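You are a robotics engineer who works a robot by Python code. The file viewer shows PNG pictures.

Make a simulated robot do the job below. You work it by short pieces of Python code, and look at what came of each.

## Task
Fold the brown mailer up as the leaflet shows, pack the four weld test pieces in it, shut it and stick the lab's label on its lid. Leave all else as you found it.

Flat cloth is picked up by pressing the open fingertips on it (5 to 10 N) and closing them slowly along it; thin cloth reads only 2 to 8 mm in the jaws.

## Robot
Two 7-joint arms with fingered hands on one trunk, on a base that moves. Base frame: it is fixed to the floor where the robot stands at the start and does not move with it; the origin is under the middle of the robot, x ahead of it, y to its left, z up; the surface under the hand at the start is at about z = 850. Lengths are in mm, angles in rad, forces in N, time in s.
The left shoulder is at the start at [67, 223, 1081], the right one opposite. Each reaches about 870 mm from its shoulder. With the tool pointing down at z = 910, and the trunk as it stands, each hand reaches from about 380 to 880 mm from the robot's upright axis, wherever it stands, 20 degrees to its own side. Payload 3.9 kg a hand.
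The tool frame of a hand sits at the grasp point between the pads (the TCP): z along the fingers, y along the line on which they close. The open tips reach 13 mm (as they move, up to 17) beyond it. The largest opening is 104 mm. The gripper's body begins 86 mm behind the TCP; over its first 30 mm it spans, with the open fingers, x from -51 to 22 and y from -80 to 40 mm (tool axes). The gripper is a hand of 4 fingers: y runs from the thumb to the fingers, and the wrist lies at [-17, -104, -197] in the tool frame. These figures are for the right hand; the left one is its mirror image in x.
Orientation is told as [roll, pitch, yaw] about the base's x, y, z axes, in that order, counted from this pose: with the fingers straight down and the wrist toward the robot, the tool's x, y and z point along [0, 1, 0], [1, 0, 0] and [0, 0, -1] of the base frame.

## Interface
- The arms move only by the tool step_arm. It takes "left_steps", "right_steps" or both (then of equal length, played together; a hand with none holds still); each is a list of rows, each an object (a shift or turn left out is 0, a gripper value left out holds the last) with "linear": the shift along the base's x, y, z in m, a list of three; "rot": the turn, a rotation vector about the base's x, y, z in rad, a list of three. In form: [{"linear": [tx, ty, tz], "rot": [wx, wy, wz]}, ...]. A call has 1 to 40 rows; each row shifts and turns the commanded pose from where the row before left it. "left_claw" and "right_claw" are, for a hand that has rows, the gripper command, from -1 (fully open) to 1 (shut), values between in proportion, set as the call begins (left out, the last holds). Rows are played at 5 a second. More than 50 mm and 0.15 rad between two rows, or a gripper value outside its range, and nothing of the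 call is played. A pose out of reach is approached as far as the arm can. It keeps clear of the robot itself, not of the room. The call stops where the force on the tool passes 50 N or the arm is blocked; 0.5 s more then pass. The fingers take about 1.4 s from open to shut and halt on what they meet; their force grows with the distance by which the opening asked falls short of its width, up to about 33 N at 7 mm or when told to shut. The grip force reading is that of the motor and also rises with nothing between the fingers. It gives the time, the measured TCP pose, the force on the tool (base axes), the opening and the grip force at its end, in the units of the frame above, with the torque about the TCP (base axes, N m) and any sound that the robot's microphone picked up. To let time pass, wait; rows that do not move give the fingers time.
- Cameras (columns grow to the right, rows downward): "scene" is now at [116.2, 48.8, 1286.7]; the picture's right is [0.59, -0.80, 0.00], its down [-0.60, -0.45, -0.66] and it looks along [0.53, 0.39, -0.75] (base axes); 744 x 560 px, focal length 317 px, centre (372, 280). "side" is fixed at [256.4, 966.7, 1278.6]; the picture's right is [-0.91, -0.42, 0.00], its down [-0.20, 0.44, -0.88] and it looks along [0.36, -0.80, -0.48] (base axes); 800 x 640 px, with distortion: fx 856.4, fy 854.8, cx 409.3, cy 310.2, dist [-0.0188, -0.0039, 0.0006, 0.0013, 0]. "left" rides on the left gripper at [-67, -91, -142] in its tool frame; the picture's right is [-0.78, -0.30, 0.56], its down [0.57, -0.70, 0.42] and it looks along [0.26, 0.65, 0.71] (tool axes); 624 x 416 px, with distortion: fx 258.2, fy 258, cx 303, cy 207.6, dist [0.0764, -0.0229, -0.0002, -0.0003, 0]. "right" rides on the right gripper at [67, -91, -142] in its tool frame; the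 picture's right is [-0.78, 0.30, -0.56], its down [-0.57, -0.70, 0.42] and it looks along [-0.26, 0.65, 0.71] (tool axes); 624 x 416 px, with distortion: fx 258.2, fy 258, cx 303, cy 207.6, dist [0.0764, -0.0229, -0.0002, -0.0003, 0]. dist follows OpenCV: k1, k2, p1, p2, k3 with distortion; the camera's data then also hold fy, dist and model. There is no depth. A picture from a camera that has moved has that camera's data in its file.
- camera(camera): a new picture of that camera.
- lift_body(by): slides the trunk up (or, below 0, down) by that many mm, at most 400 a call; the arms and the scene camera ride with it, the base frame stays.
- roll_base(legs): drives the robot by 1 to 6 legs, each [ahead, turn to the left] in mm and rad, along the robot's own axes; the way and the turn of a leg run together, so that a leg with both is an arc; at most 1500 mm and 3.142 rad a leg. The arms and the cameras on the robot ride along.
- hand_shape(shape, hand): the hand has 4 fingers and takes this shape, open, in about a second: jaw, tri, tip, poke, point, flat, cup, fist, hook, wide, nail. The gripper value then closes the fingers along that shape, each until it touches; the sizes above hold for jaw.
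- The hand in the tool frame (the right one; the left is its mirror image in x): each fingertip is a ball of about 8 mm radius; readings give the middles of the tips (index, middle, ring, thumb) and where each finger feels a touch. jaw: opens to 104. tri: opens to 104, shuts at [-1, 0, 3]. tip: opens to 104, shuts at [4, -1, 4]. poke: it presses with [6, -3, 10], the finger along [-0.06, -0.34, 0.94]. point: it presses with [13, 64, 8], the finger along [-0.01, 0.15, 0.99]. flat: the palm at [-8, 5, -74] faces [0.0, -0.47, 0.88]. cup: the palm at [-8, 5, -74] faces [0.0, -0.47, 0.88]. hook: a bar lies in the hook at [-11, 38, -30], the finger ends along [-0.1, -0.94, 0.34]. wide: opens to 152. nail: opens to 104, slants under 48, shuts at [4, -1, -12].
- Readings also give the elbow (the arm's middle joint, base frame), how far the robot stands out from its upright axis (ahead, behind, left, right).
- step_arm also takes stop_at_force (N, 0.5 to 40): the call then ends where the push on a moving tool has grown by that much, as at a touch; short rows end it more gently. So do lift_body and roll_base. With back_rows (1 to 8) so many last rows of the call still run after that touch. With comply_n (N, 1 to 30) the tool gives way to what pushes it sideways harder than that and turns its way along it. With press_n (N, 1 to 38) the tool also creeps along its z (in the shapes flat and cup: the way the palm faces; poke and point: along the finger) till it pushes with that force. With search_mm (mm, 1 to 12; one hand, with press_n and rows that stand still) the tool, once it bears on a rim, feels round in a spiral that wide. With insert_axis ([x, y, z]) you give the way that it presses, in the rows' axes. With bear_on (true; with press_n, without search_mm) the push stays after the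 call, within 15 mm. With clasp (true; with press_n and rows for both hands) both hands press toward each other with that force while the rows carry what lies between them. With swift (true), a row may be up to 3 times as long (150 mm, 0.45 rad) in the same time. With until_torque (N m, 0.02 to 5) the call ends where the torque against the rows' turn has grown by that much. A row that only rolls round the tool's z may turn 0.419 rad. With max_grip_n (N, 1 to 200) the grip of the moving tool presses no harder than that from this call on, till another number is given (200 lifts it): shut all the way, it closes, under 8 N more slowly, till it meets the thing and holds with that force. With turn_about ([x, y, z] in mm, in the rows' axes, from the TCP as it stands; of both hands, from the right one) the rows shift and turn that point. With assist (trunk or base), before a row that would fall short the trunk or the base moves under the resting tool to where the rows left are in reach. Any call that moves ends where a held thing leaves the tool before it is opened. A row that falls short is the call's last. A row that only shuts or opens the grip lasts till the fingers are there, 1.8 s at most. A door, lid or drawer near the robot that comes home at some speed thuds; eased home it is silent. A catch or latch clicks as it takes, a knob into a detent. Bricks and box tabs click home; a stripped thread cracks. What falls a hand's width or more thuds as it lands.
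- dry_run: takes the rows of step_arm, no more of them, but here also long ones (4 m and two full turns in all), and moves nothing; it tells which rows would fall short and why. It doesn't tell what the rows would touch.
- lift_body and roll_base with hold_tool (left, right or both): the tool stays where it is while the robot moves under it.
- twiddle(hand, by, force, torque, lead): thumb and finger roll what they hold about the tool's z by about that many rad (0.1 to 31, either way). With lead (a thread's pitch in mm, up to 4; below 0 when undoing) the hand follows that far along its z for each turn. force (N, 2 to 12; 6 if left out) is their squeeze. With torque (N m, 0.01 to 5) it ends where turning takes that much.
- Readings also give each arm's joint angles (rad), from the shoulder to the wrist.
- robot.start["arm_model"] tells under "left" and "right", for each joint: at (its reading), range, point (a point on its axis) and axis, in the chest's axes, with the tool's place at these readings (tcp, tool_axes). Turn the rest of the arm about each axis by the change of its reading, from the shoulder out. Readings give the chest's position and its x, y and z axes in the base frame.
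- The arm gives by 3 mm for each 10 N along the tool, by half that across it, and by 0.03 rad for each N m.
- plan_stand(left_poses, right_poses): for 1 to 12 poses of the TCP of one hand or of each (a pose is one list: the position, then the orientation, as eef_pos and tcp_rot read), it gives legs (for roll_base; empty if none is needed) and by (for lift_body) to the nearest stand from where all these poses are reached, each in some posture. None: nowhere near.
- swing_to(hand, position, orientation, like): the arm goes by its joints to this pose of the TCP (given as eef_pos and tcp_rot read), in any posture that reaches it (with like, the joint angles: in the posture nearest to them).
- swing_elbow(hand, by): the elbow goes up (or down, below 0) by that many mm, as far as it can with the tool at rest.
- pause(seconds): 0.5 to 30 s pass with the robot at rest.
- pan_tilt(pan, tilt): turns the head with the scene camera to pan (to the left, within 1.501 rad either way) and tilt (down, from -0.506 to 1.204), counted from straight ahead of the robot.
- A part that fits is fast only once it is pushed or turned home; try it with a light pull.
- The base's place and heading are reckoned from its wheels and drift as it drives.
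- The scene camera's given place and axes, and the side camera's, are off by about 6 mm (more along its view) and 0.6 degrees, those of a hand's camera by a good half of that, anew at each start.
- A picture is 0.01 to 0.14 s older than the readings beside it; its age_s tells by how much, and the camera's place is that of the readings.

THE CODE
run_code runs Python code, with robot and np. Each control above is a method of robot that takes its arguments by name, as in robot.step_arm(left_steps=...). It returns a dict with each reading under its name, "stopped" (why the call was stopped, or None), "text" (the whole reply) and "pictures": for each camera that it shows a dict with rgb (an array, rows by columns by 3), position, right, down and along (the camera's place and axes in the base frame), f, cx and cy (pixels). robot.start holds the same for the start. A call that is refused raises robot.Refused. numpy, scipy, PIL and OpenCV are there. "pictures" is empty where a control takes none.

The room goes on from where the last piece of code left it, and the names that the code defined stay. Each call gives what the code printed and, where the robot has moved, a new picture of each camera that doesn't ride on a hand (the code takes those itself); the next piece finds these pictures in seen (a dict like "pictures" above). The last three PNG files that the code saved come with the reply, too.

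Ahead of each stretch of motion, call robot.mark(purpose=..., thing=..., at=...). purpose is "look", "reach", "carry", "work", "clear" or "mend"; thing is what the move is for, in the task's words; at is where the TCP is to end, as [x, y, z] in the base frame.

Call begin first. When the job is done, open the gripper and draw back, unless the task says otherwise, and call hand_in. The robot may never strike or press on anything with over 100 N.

Request:
begin()

```text
The code runs in /workdir/runs/start0.
clock: 0.0
left_eef_pos: [404.7, 452.5, 999.1]
left_tcp_rot: [0.0, -0.001, 0.0]
left_ft_force: [-0.3, 0.5, 0.5]
left_torque: [0.04, 0.02, -0.01]
left_opening: 103.8
left_grip_force: 0.1
left_shape: jaw
left_fingertips: [[-12.3, 59.4, 2.6], [11.1, 60.2, 4.3], [35.1, 59.8, -0.3], [0.8, -60.4, 1.2]]
left_joint angles: [-0.131, 0.981, 0.775, 2.335, 1.236, -1.784, 0.283]
left_elbow: [61.6, 474.5, 939.6]
right_eef_pos: [493.9, 65.2, 1022.8]
right_tcp_rot: [0.0, 0.001, 0.0]
right_ft_force: [0.9, 0.6, 0.5]
right_torque: [0.02, 0.04, 0.01]
right_opening: 103.6
right_grip_force: 0.1
right_shape: jaw
right_fingertips: [[13.3, 59.6, 2.9], [-11.1, 59.9, 4.0], [-35.5, 59.7, -1.0], [-0.5, -60.0, 1.0]]
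right_joint angles: [1.716, 0.721, -1.105, 1.733, -1.918, 1.635, -1.806]
right_elbow: [361.2, -290.5, 1181.7]
trunk travel left (down, up): [-534.0, 406.0]
robot x, y, heading: [-1.2, -1.4, -0.003]
stands out: [572.0, 235.0, 547.0, 352.0]
chest position: [0.1, 0.3, 1082.1]
chest axes: [[1.0, 0.0, -0.0001], [0.0, 1.0, -0.0002], [0.0001, 0.0002, 1.0]]
head pan, tilt: [0.635, 0.85]
at 0 s; pictures: scene, side
```

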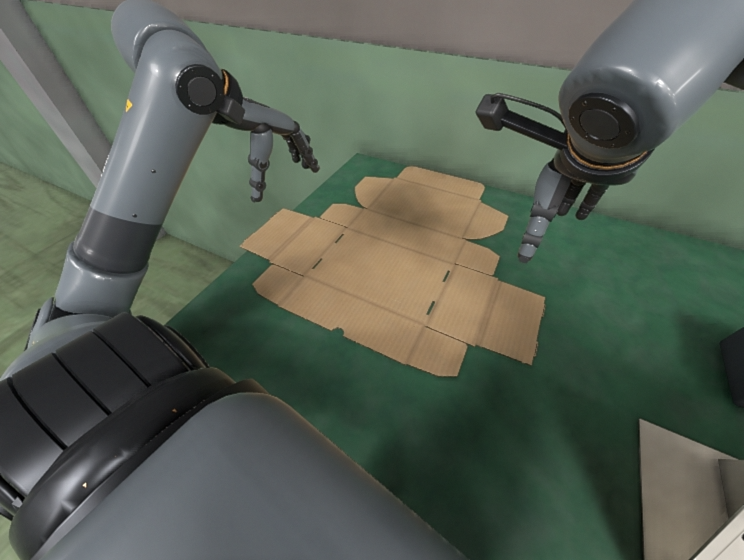

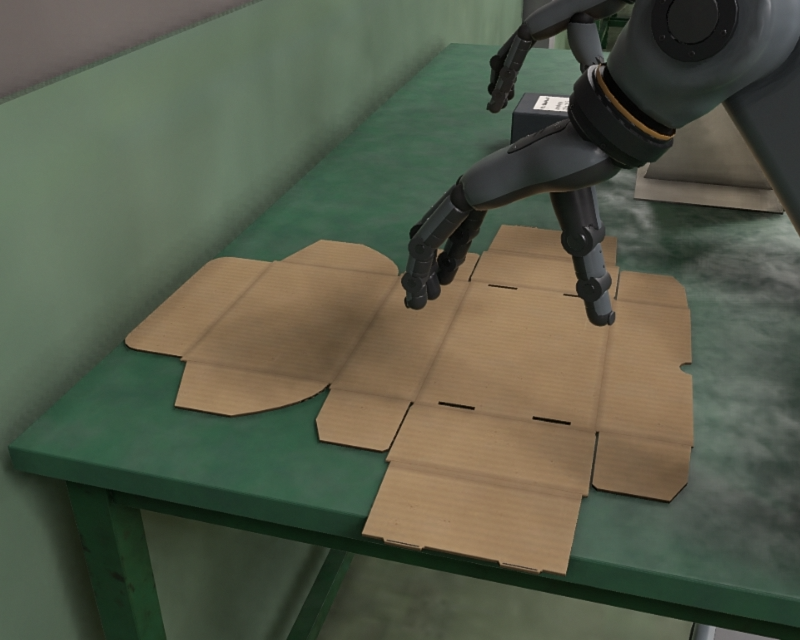

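```python
import numpy as np, cv2, json
from PIL import Image
print(robot.start.keys())
for k,v in robot.start.items():
    if k not in('pictures','text'): print(k, v)
def save(p,name,s=1,crop=None):
    im=p['rgb'] if isinstance(p,dict) else p
    if crop: im=im[crop[1]:crop[3],crop[0]:crop[2]]
    if s!=1: im=cv2.resize(im,None,fx=s,fy=s,interpolation=cv2.INTER_CUBIC)
    Image.fromarray(im).save(name)
r=robot.camera(camera='left'); print(r.keys()); L=r['pictures']['left']; save(L,'l.png',2)
r=robot.camera(camera='right'); R=r['pictures']['right']; save(R,'r.png',2)
print({k:v for k,v in R.items() if k!='rgb'})
print({k:v for k,v in robot.start['pictures']['scene'].items() if k!='rgb'})
print({k:v for k,v in robot.start['pictures']['side'].items() if k!='rgb'})
```

```text
dict_keys(['stopped', 'text', 'clock', 'left_eef_pos', 'left_tcp_rot', 'left_ft_force', 'left_torque', 'left_opening', 'left_grip_force', 'left_shape', 'left_fingertips', 'left_joint angles', 'left_elbow', 'right_eef_pos', 'right_tcp_rot', 'right_ft_force', 'right_torque', 'right_opening', 'right_grip_force', 'right_shape', 'right_fingertips', 'right_joint angles', 'right_elbow', 'trunk travel left (down, up)', 'robot x, y, heading', 'stands out', 'chest position', 'chest axes', 'head pan, tilt', 'pictures', 'arm_model'])
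stopped None
clock 0.0
left_eef_pos [404.7, 452.5, 999.1]
left_tcp_rot [0.0, -0.001, 0.0]
left_ft_force [-0.3, 0.5, 0.5]
left_torque [0.04, 0.02, -0.01]
left_opening 103.8
left_grip_force 0.1
left_shape jaw
left_fingertips [[-12.3, 59.4, 2.6], [11.1, 60.2, 4.3], [35.1, 59.8, -0.3], [0.8, -60.4, 1.2]]
left_joint angles [-0.131, 0.981, 0.775, 2.335, 1.236, -1.784, 0.283]
left_elbow [61.6, 474.5, 939.6]
right_eef_pos [493.9, 65.2, 1022.8]
right_tcp_rot [0.0, 0.001, 0.0]
right_ft_force [0.9, 0.6, 0.5]
right_torque [0.02, 0.04, 0.01]
right_opening 103.6
right_grip_force 0.1
right_shape jaw
right_fingertips [[13.3, 59.6, 2.9], [-11.1, 59.9, 4.0], [-35.5, 59.7, -1.0], [-0.5, -60.0, 1.0]]
right_joint angles [1.716, 0.721, -1.105, 1.733, -1.918, 1.635, -1.806]
right_elbow [361.2, -290.5, 1181.7]
trunk travel left (down, up) [-534.0, 406.0]
robot x, y, heading [-1.2, -1.4, -0.003]
stands out [572.0, 235.0, 547.0, 352.0]
chest position [0.1, 0.3, 1082.1]
chest axes [[1.0, 0.0, -0.0001], [0.0, 1.0, -0.0002], [0.0001, 0.0002, 1.0]]
head pan, tilt [0.635, 0.85]
arm_model {'left': {'at': [-0.13003, 0.98157, 0.77562, 2.33473, 1.23622, -1.78408, 0.28222], 'range': [[-1.15192, 2.96706], [-0.40143, 2.56563], [-2.56563, 2.56563], [0.03491, 2.51327], [-2.86234, 2.86234], [-2.00713, 2.00713], [-3.00197, 3.00197]], 'point': [[69.8, 153.4, 0.1], [67.2, 222.8, 0.3], [58.5, 294.8, -47.4], [60.9, 475.1, -144.0], [142.3, 471.9, -65.6], [300.2, 467.9, 114.8], [333.3, 467.9, 70.9]], 'axis': [[0.0, -0.9553, -0.2957], [0.9916, 0.0383, -0.1237], [0.1006, -0.8295, 0.5493], [0.636, -0.3709, -0.6767], [-0.6221, 0.2723, -0.734], [-0.2224, -0.9604, -0.1678], [-0.6019, -0.0001, 0.7986]], 'slides': [False, False, False, False, False, False, False], 'tcp': [404.7, 451.1, -81.7], 'tool_axes': [[0.0, 1.0, 0.0002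], [1.0, 0.0, 0.0001], [0.0001, 0.0002, -1.0]]}, 'right': {'at': [1.71566, 0.72117, -1.10444, 1.73311, -1.91899, 1.63555, -1.80589], 'range': [[-1.15192, 2.96706], [-0.40143, 2.56563], [-2.56563, 2.56563], [0.03491, 2.51327], [-2.86234, 2.86234], [-2.00713, 2.00713], [-3.00197, 3.00197]], 'point': [[69.8, -153.7, 0.1], [90.2, -216.3, 22.5], [168.5, -246.8, 43.9], [360.1, -290.4, 100.8], [404.1, -190.4, 130.1], [390.2, 48.8, 138.5], [423.3, 48.9, 94.6]], 'axis': [[0.0, -0.9554, 0.2954], [0.1445, -0.2923, -0.9454], [0.903, -0.3516, 0.2467], [-0.3109, -0.1388, 0.9402], [0.1465, 0.9705, 0.1917], [-0.7766, 0.2329, -0.5853], [0.6019, 0.0003, -0.7985]], 'slides': [False, False, False, False, False, False, False], 'tcp': [494.7, 65.7, -58.0], 'tool_axes': [[-0.0002, 1.0, 0.0002], [1.0, 0.0002, 0.0002], [0.0002, 0.0002, -1.0]]}}
dict_keys(['stopped', 'text', 'taken', 'pictures'])
{'position': array([ 404.1,  134. , 1164.6]), 'right': array([ 0.2958, -0.776 ,  0.557 ]), 'down': array([-0.7026, -0.5718, -0.4235]), 'along': array([ 0.6472, -0.2661, -0.7145]), 'f': 258.2, 'cx': 303.0, 'cy': 207.6, 'fy': 258.0, 'dist': array([ 0.0764, -0.0229, -0.0002, -0.0003,  0.    ]), 'model': 'radial', 'age_s': 0.122}
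{'position': array([ 116.2,   48.8, 1286.7]), 'right': array([ 0.5934, -0.8049,  0.    ]), 'down': array([-0.6048, -0.4458, -0.6599]), 'along': array([ 0.5312,  0.3915, -0.7514]), 'f': 317.4, 'cx': 372.0, 'cy': 280.0, 'age_s': 0.121}
{'position': array([ 256.4,  966.7, 1278.6]), 'right': array([-0.9095, -0.4157,  0.    ]), 'down': array([-0.2006,  0.4389, -0.8759]), 'along': array([ 0.3641, -0.7966, -0.4826]), 'f': 856.4, 'cx': 409.3, 'cy': 310.2, 'fy': 854.8, 'dist': array([-0.0188, -0.0039,  0.0006,  0.0013,  0.    ]), 'model': 'radial', 'age_s': 0.112}
at 0 s; pictures: l.png, r.png
```

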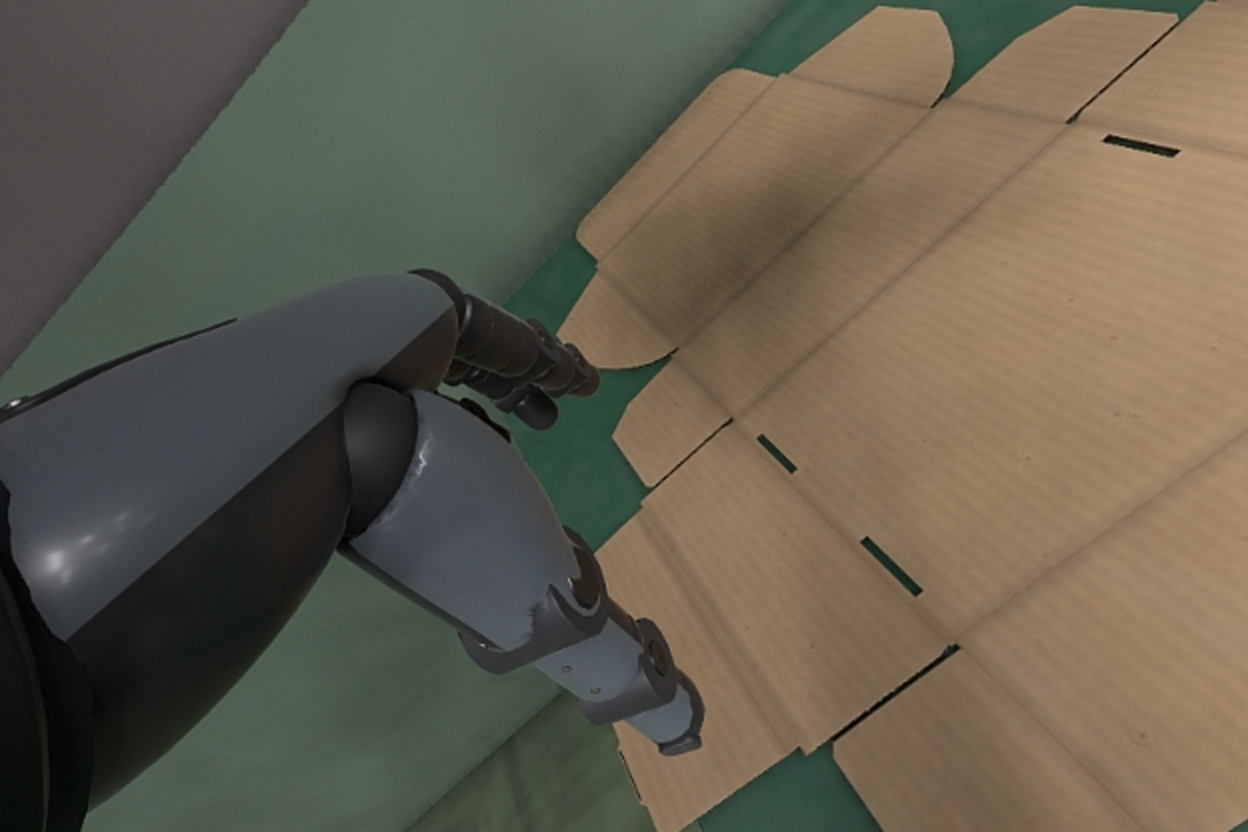

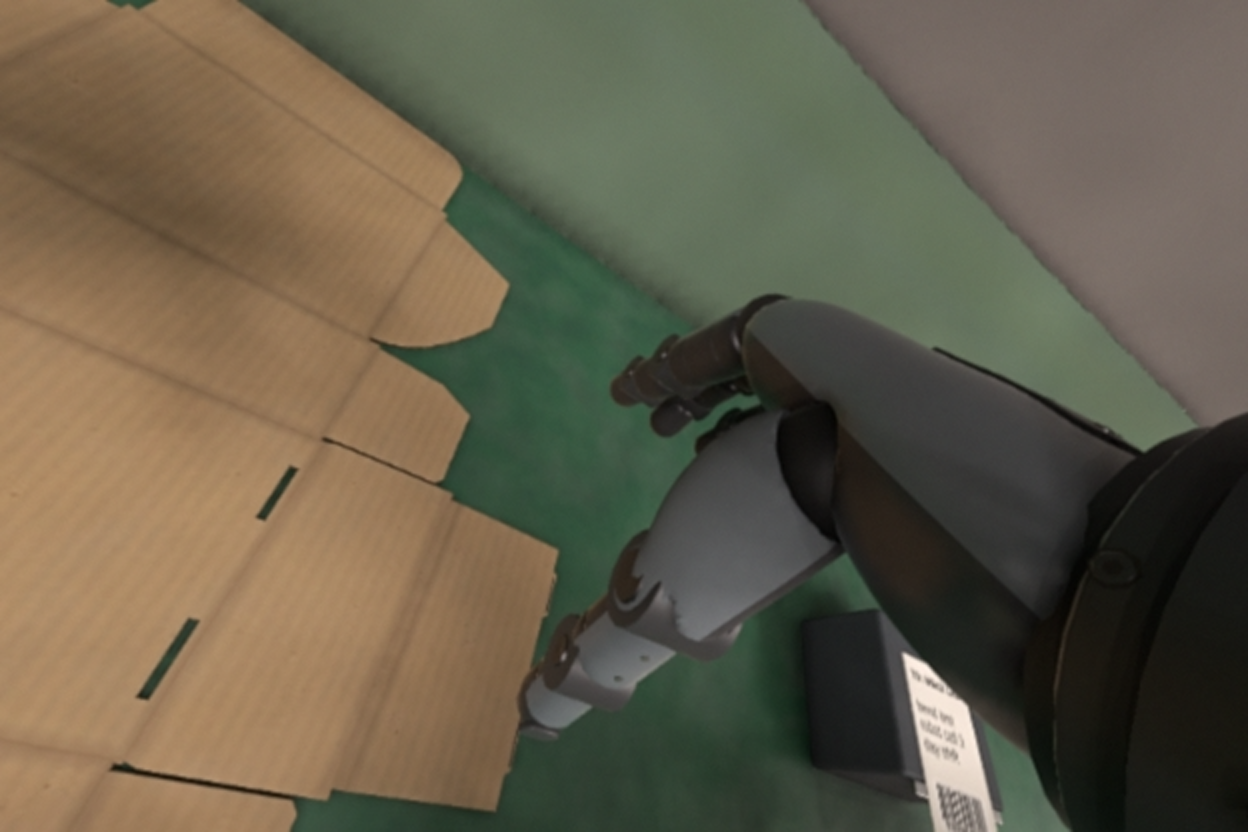

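```python
S0=robot.start['pictures']['scene']; D0=robot.start['pictures']['side']; L0=L; R0=R
robot.mark(purpose='look',thing='leaflet and weld test pieces',at=[493.9,65.2,1022.8])
r=robot.pan_tilt(pan=-0.6,tilt=0.8)
print(r['text'][-300:])
S1=robot.camera(camera='scene')['pictures']['scene']; save(S1,'s.png',2)
```

```text
bow: [361.2, -290.5, 1181.7]
trunk travel left (down, up): [-534.0, 406.0]
robot x, y, heading: [-1.2, -1.4, -0.003]
stands out: [572.0, 235.0, 547.0, 352.0]
chest position: [0.0, 0.3, 1082.1]
chest axes: [[1.0, 0.0, -0.0001], [0.0, 1.0, -0.0001], [0.0001, 0.0001, 1.0]]
head pan, tilt: [-0.6, 0.799]
at 2 s; pictures: scene, side, s.png
```

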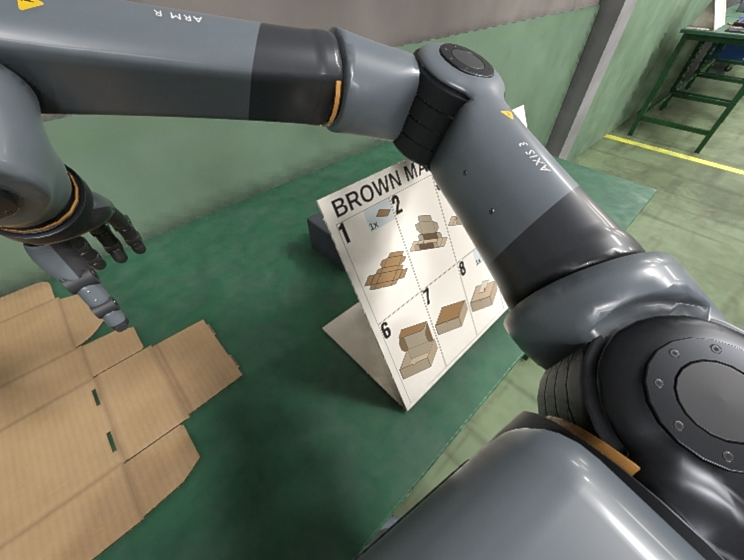

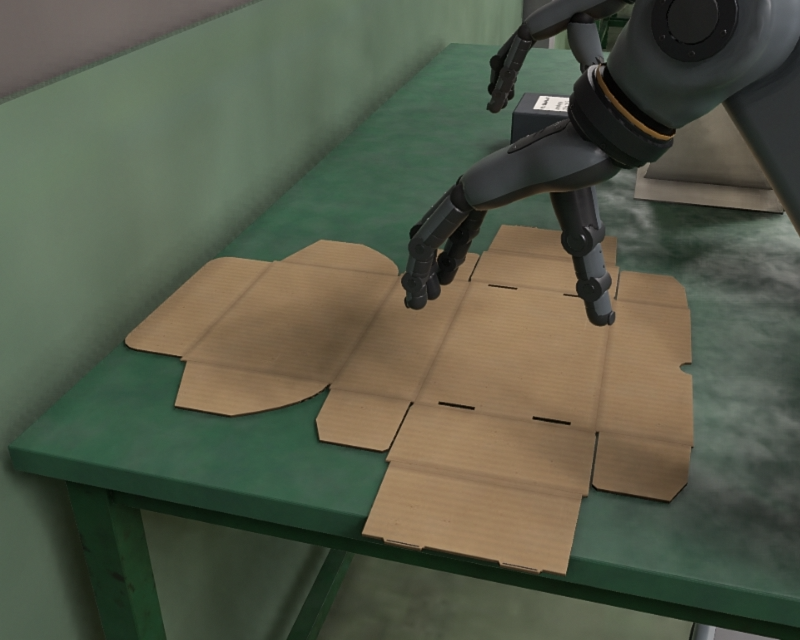

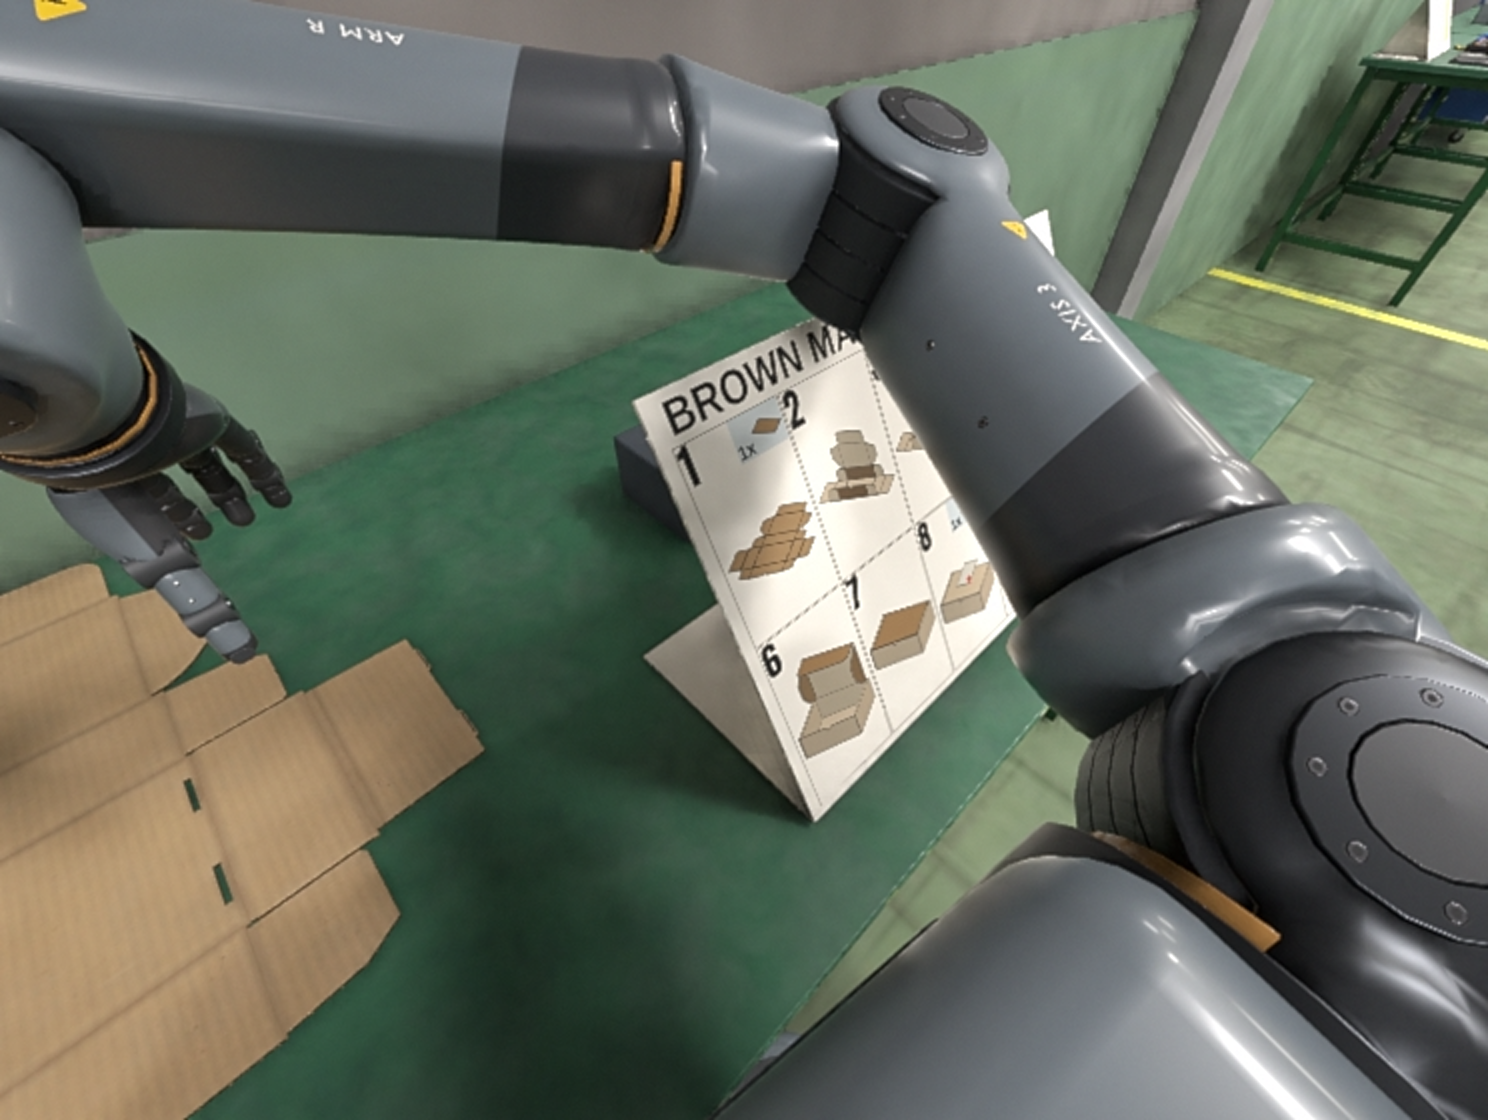

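```python
def K(p): 
    return np.array([[p['f'],0,p['cx']],[0,p.get('fy',p['f']),p['cy']],[0,0,1]])
def Dd(p): return np.array(p.get('dist',np.zeros(5)),float)
def Rc(p): return np.array([p['right'],p['down'],p['along']],float)
def ray(p,uv):
    n=cv2.undistortPoints(np.array(uv,float).reshape(-1,1,2),K(p),Dd(p)).reshape(-1,2)
    d=np.c_[n,np.ones(len(n))]@Rc(p)
    return d/np.linalg.norm(d,axis=1)[:,None]
def onz(p,uv,z=850):
    d=ray(p,uv); o=np.array(p['position'],float)
    return o+d*((z-o[2])/d[:,2])[:,None]
def proj(p,X):
    X=np.array(X,float).reshape(-1,3); c=(X-p['position'])@Rc(p).T
    return cv2.projectPoints(c,np.zeros(3),np.zeros(3),K(p),Dd(p))[0].reshape(-1,2)
def tri(obs):
    A=np.zeros((3,3));b=np.zeros(3)
    for p,uv in obs:
        d=ray(p,[uv])[0];M=np.eye(3)-np.outer(d,d);A+=M;b+=M@p['position']
    X=np.linalg.solve(A,b)
    return X,[np.round(proj(p,X)[0]-uv,1) for p,uv in obs]
def ortho(p,x0,x1,y0,y1,z=853,s=2,grid=50):
    # picture: up = +x, left = +y
    xs=x1-np.arange(int((x1-x0)*s))/s; ys=y1-np.arange(int((y1-y0)*s))/s
    Y,X=np.meshgrid(ys,xs)
    P=np.stack([X,Y,np.full_like(X,z)],-1).reshape(-1,3)
    c=(P-p['position'])@Rc(p).T
    zz=np.maximum(c[:,2],1e-3); a=c[:,0]/zz;b=c[:,1]/zz; d=Dd(p); r2=a*a+b*b
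    f=1+d[0]*r2+d[1]*r2*r2
    u=(a*f+2*d[2]*a*b+d[3]*(r2+2*a*a))*p['f']+p['cx']; v=(b*f+d[2]*(r2+2*b*b)+2*d[3]*a*b)*p.get('fy',p['f'])+p['cy']
    bad=(c[:,2]<1)|(r2>3); u[bad]=-10
    im=cv2.remap(p['rgb'],u.reshape(X.shape).astype('f4'),v.reshape(X.shape).astype('f4'),cv2.INTER_CUBIC)
    im=np.ascontiguousarray(im)
    if grid:
        for x in range(int(np.ceil(x0/grid)*grid),int(x1),grid):
            r_=int((x1-x)*s); cv2.line(im,(0,r_),(12,r_),(255,255,0),1); cv2.putText(im,str(x),(14,r_+4),0,0.4,(255,255,0),1)
            for y in range(int(np.ceil(y0/grid)*grid),int(y1),grid):
                cv2.drawMarker(im,(int((y1-y)*s),r_),(0,255,255),cv2.MARKER_CROSS,5,1)
        for y in range(int(np.ceil(y0/grid)*grid),int(y1),grid):
            c_=int((y1-y)*s); cv2.putText(im,str(y),(c_-12,12),0,0.4,(255,255,0),1)
    return im
save(ortho(S0,200,800,0,650),'a.png'); save(ortho(D0,200,800,0,650),'b.png'); save(ortho(S1,100,900,-1100,300,z=850,s=1,grid=100),'c.png')
```

```text
at 2 s; pictures: a.png, b.png, c.png
```

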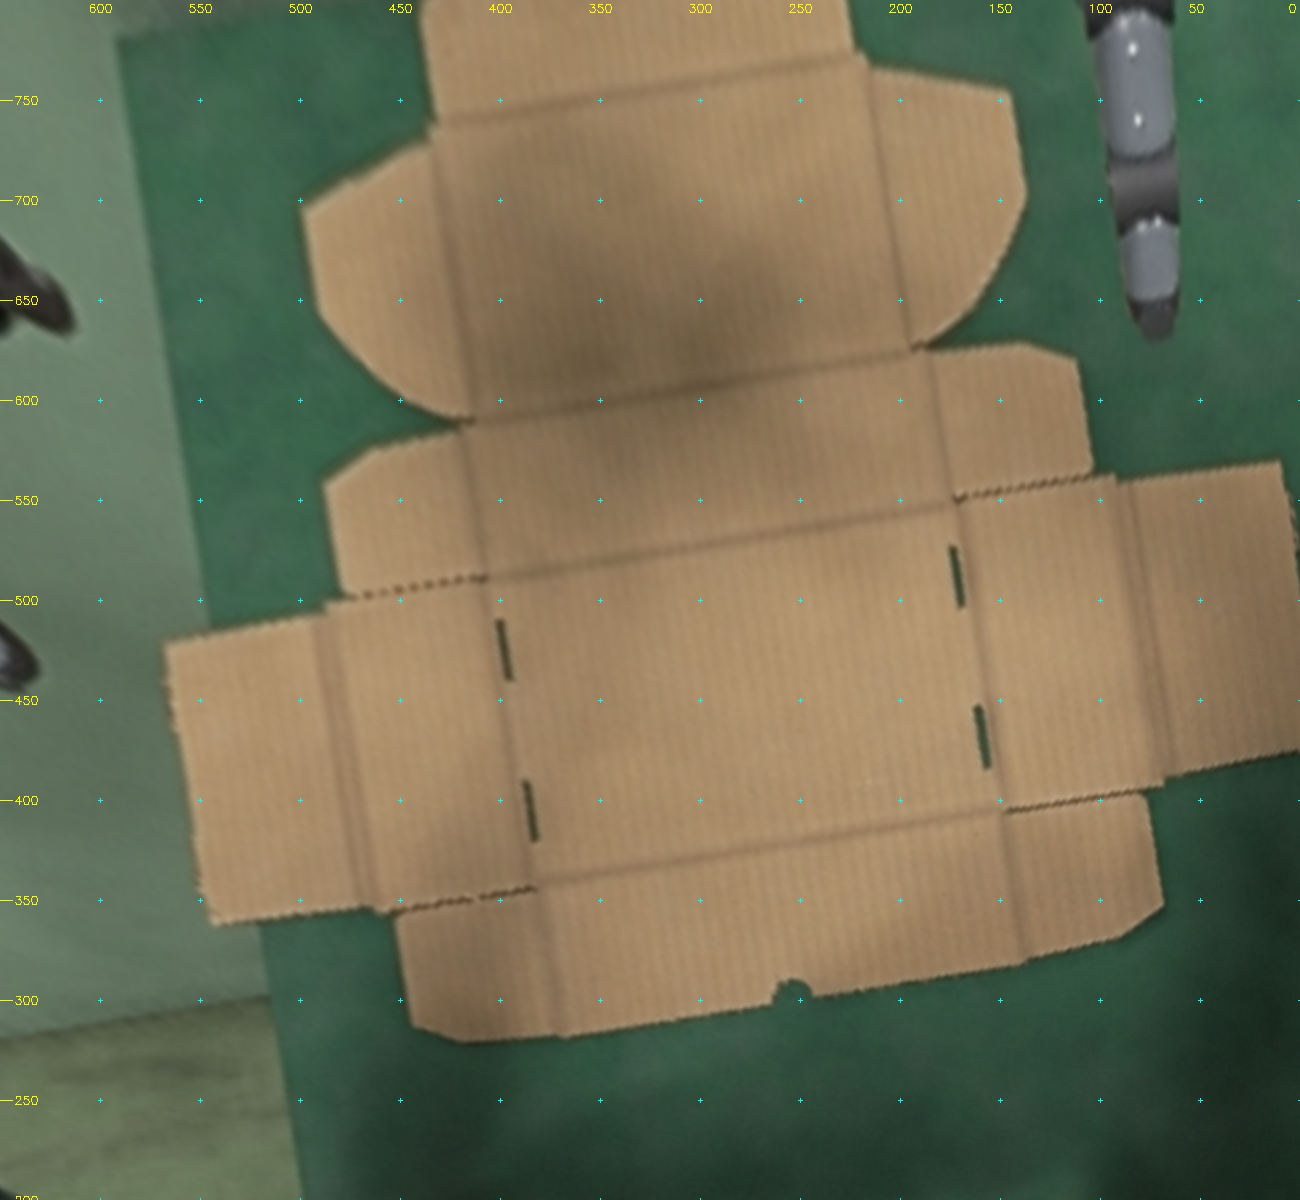

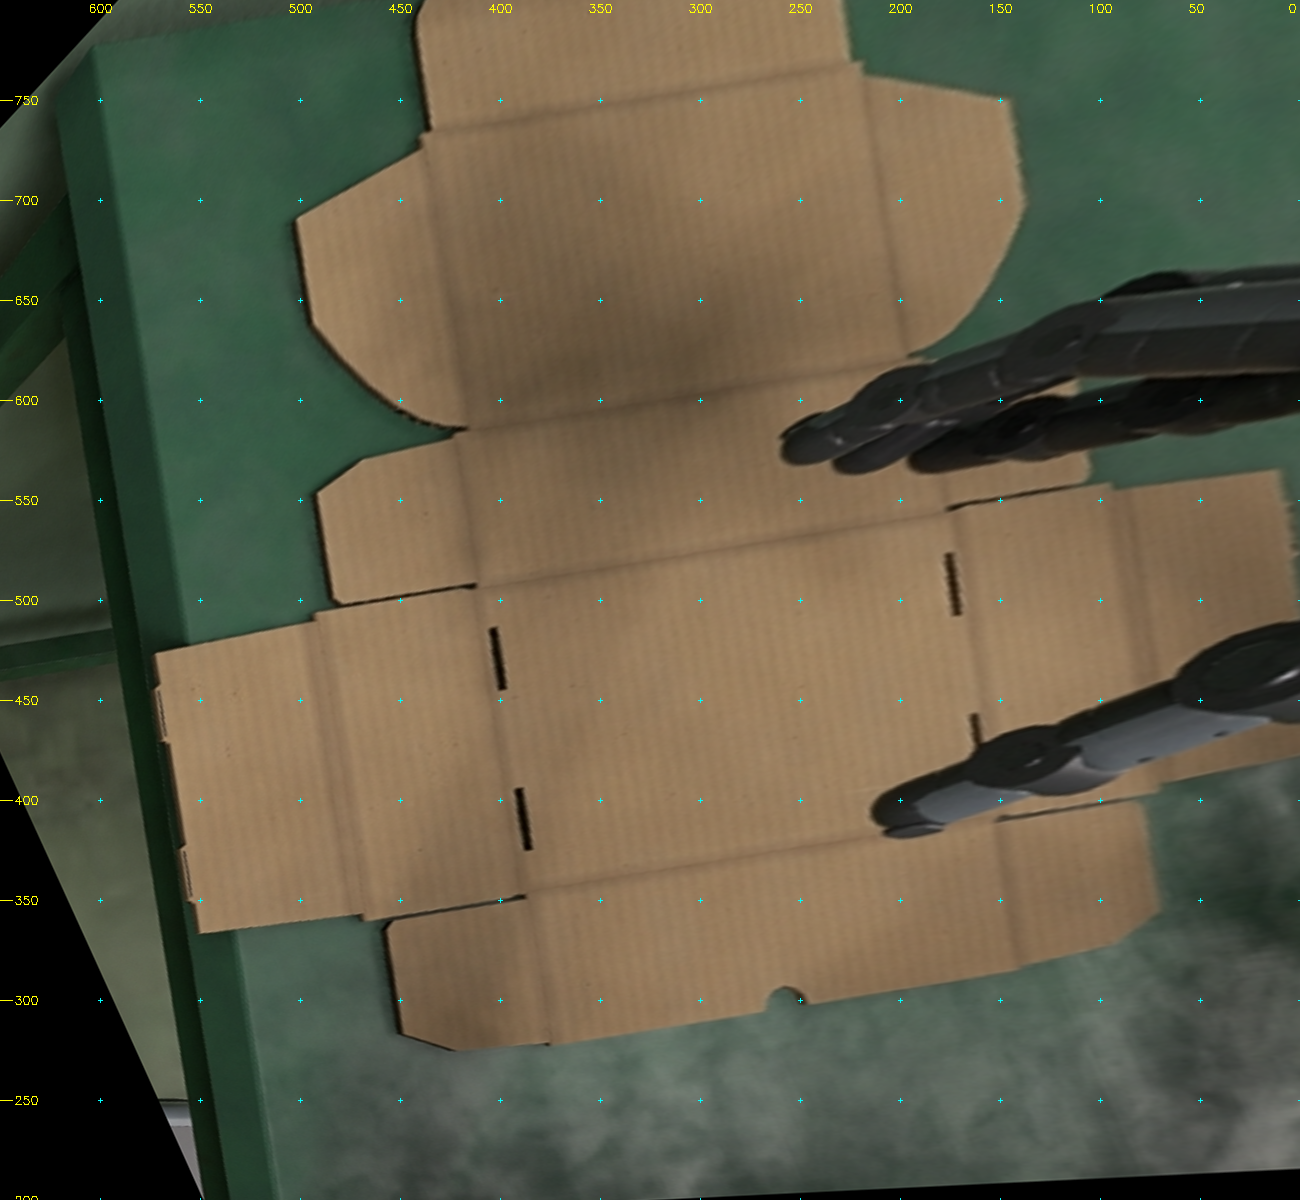

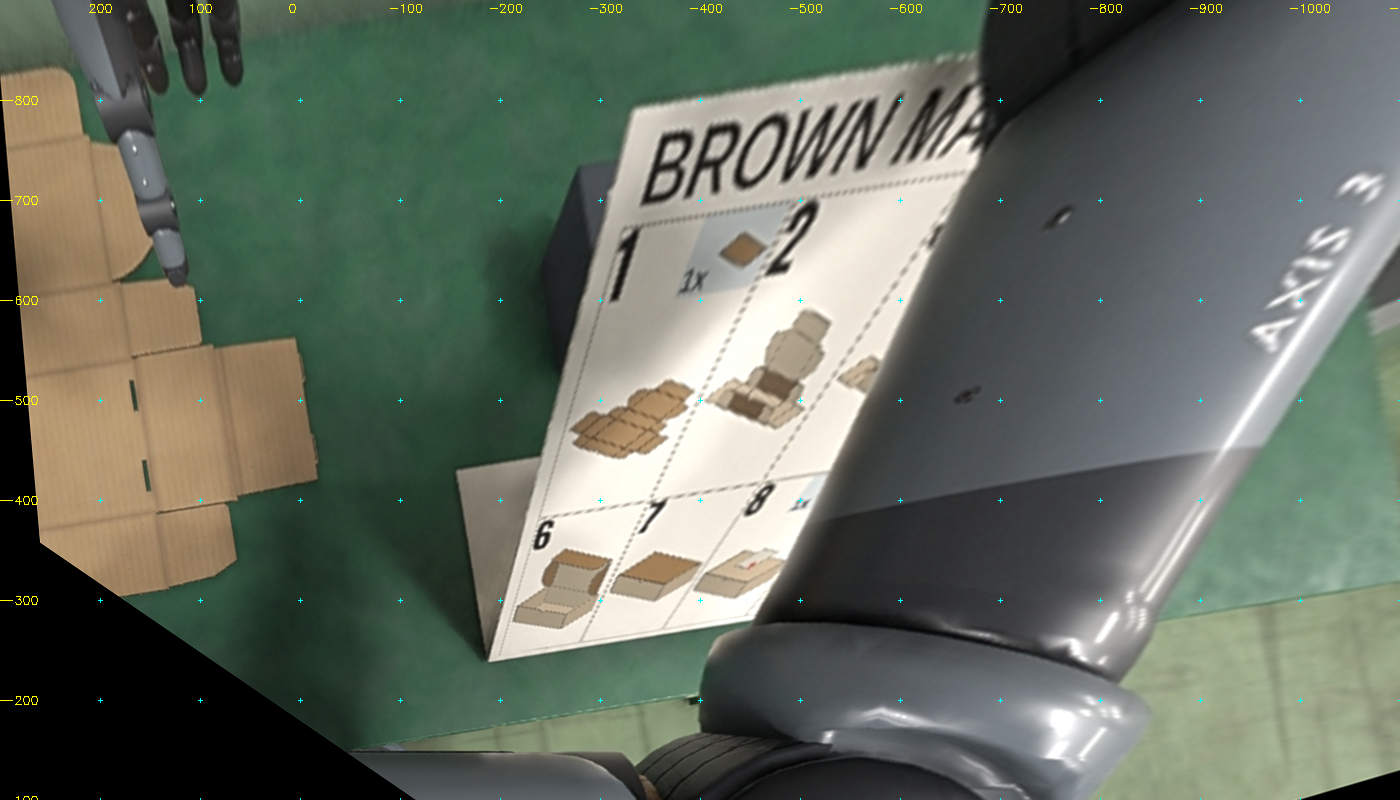

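```python
from scipy.spatial.transform import Rotation as Rot
AM=robot.start['arm_model']
R0T=np.array([[0,1,0],[1,0,0],[0,0,-1.]]).T   # columns = tool axes
def rpy2R(rpy): return Rot.from_euler('xyz',rpy).as_matrix()@R0T
def R2rpy(R): return Rot.from_matrix(R@R0T.T).as_euler('xyz')
def fk(h,q,full=False):
    m=AM[h];R=np.eye(3);t=np.zeros(3);pts=[];axs=[]
    for i in range(7):
        p=np.array(m['point'][i]);a=np.array(m['axis'][i]);a=a/np.linalg.norm(a)
        pts.append(R@p+t);axs.append(R@a)
        Ri=Rot.from_rotvec(a*(q[i]-m['at'][i])).as_matrix()
        t=t+R@(p-Ri@p);R=R@Ri
    P=R@np.array(m['tcp'])+t;Rt=R@np.array(m['tool_axes']).T
    return (P,Rt,np.array(pts),np.array(axs)) if full else (P,Rt)
th=np.radians(9); U=np.array([np.cos(th),np.sin(th),0]);V=np.array([-np.sin(th),np.cos(th),0])
def onplane(p,uv,n,c):
    d=ray(p,uv);o=np.array(p['position'],float)
    return o+d*((c-o@n)/(d@n))[:,None]
b=onz(S1,[(407,411),(322,328)]);print(b,b@U,b@V)
t=onplane(S1,[(317,200)],V,(b@V).mean());print(t,t@U)
print(onz(S1,[(656,190),(560,158),(527,357),(365,545)])@np.c_[U,V])
save(S1,'a.png',5,(310,150,530,420))
save(D0,'b.png',4,(480,0,800,230))
save(L0,'c.png',8,(270,290,380,400))
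```

```text
[[ 238.22494714 -187.46508527  850.        ]
 [ 428.53360061 -156.69621829  850.        ]] [205.9660024  398.74495179] [-222.42367115 -221.80445238]
[[ 388.93148488 -163.28204593 1114.19681257]] [358.6001534]
[[  144.71527543 -1145.07560011]
 [  406.01048688 -1146.84873142]
 [  133.44074091  -421.86795987]
 [  140.70446776   -83.75422844]]
at 2 s; pictures: a.png, b.png, c.png
```

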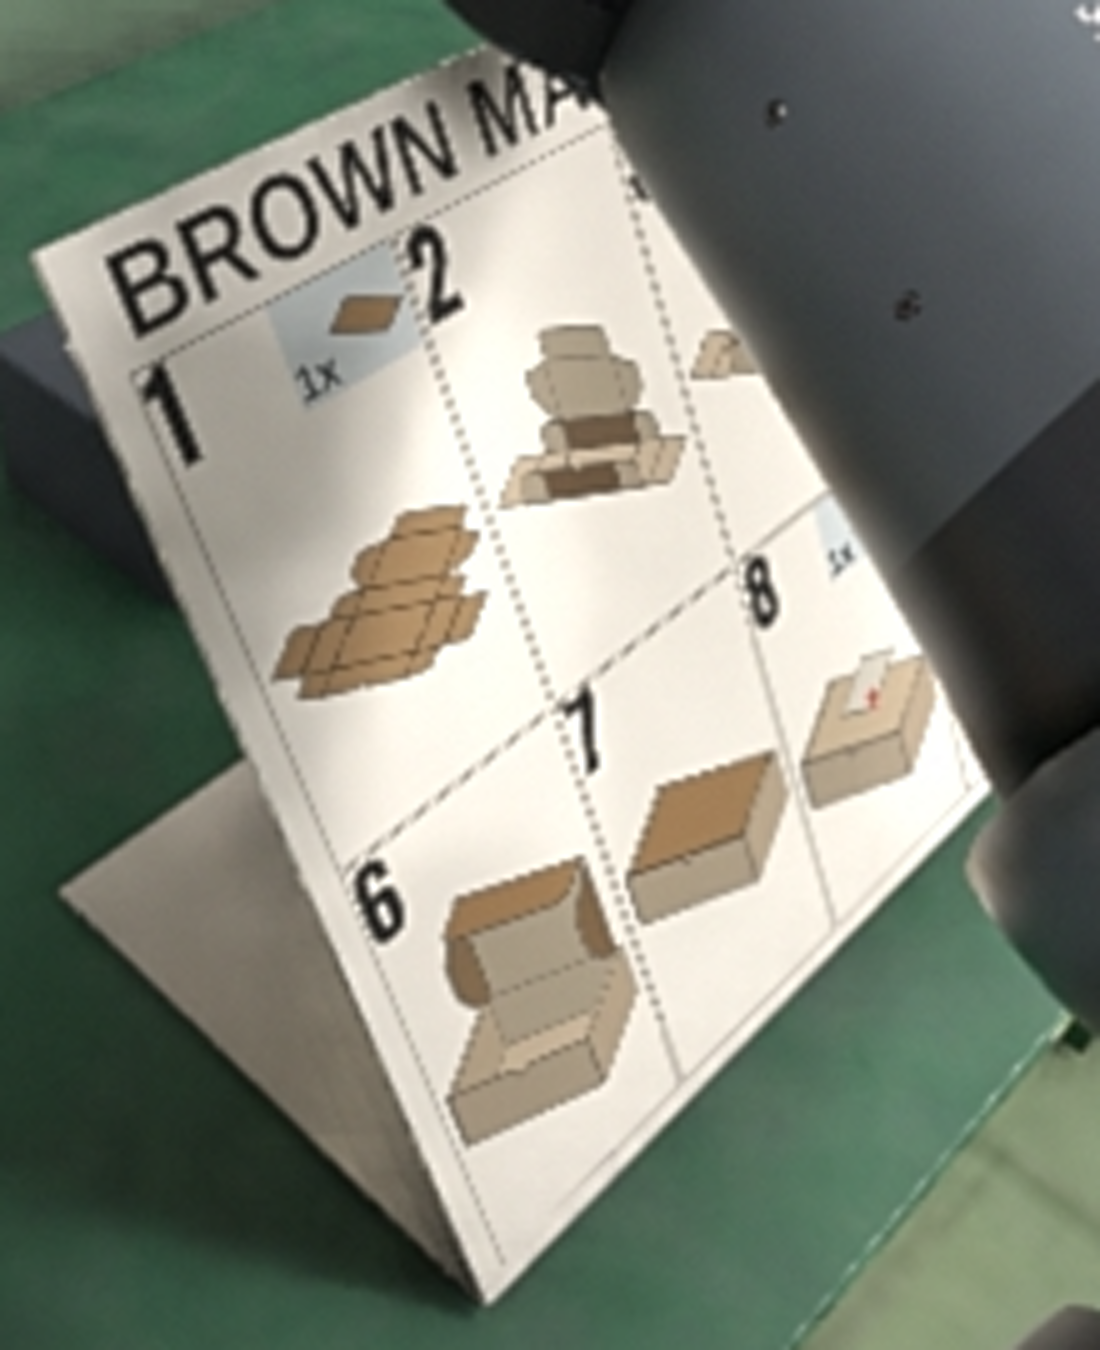

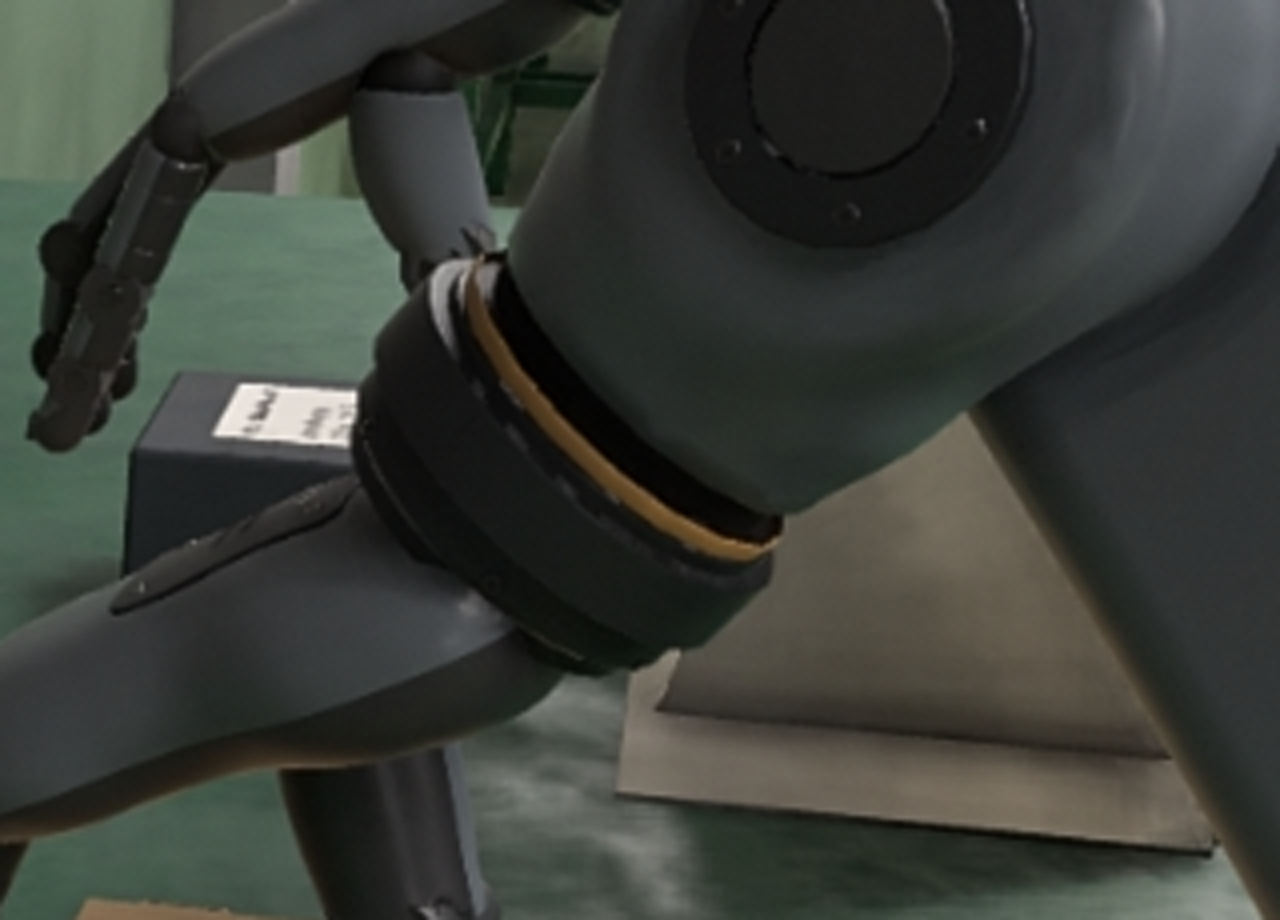

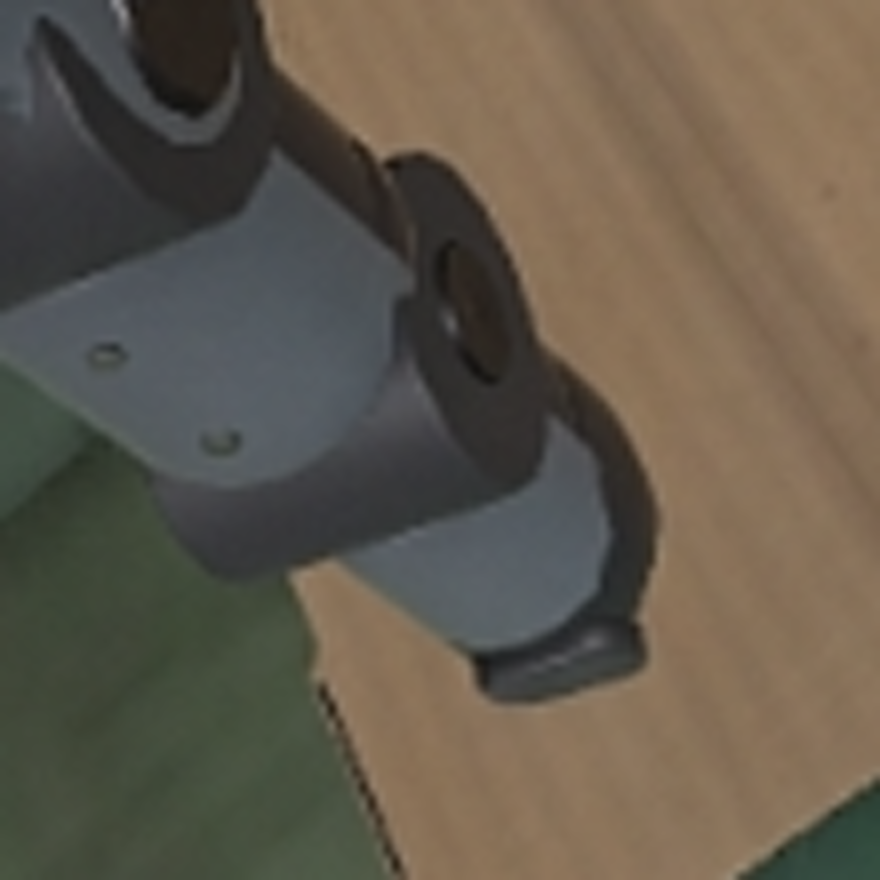

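```python
def show(r,keys=None):
    print('stopped',r['stopped'],'t',r.get('clock'))
    for h in('left','right'):
        if h+'_eef_pos' in r:
            print(h,r[h+'_eef_pos'],r[h+'_tcp_rot'],'F',r[h+'_ft_force'],'T',r[h+'_torque'],'open',r[h+'_opening'],'grip',r[h+'_grip_force'],r[h+'_shape'])
            print('   q',r[h+'_joint angles'],'elbow',r[h+'_elbow'])
    print('base',r.get('robot x, y, heading'),'chest',r.get('chest position'))
    known={'stopped','text','clock','pictures','trunk travel left (down, up)','robot x, y, heading','stands out','chest position','chest axes','head pan, tilt'}|{h+s for h in('left','right') for s in('_eef_pos','_tcp_rot','_ft_force','_torque','_opening','_grip_force','_shape','_fingertips','_joint angles','_elbow')}
    for k in r:
        if k not in known: print('  ',k,r[k])
robot.mark(purpose='reach',thing='brown mailer',at=[170,0,1023])
r=robot.roll_base(legs=[[-330,-0.2]]); show(r); ST=r
S2=robot.camera(camera='scene')['pictures']['scene']; save(S2,'s.png',2)
```

```text
stopped None t 4.3
left [156.2, 397.0, 1000.4] [0.001, 0.001, -0.19] F [0.0, 1.1, 0.2] T [0.03, 0.0, -0.03] open 103.8 grip 0.1 jaw
   q [-0.131, 0.981, 0.777, 2.335, 1.236, -1.785, 0.283] elbow [-176.1, 488.8, 939.5]
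right [172.7, 1.9, 1023.5] [0.0, 0.0, -0.19] F [0.0, -1.1, -0.6] T [0.02, -0.02, 0.0] open 103.6 grip 0.2 jaw
   q [1.716, 0.723, -1.105, 1.735, -1.918, 1.635, -1.806] elbow [-25.7, -324.8, 1180.7]
base [-326.0, 28.6, -0.186] chest [-326.3, 31.2, 1082.0]
at 4 s; pictures: scene, side, s.png
```

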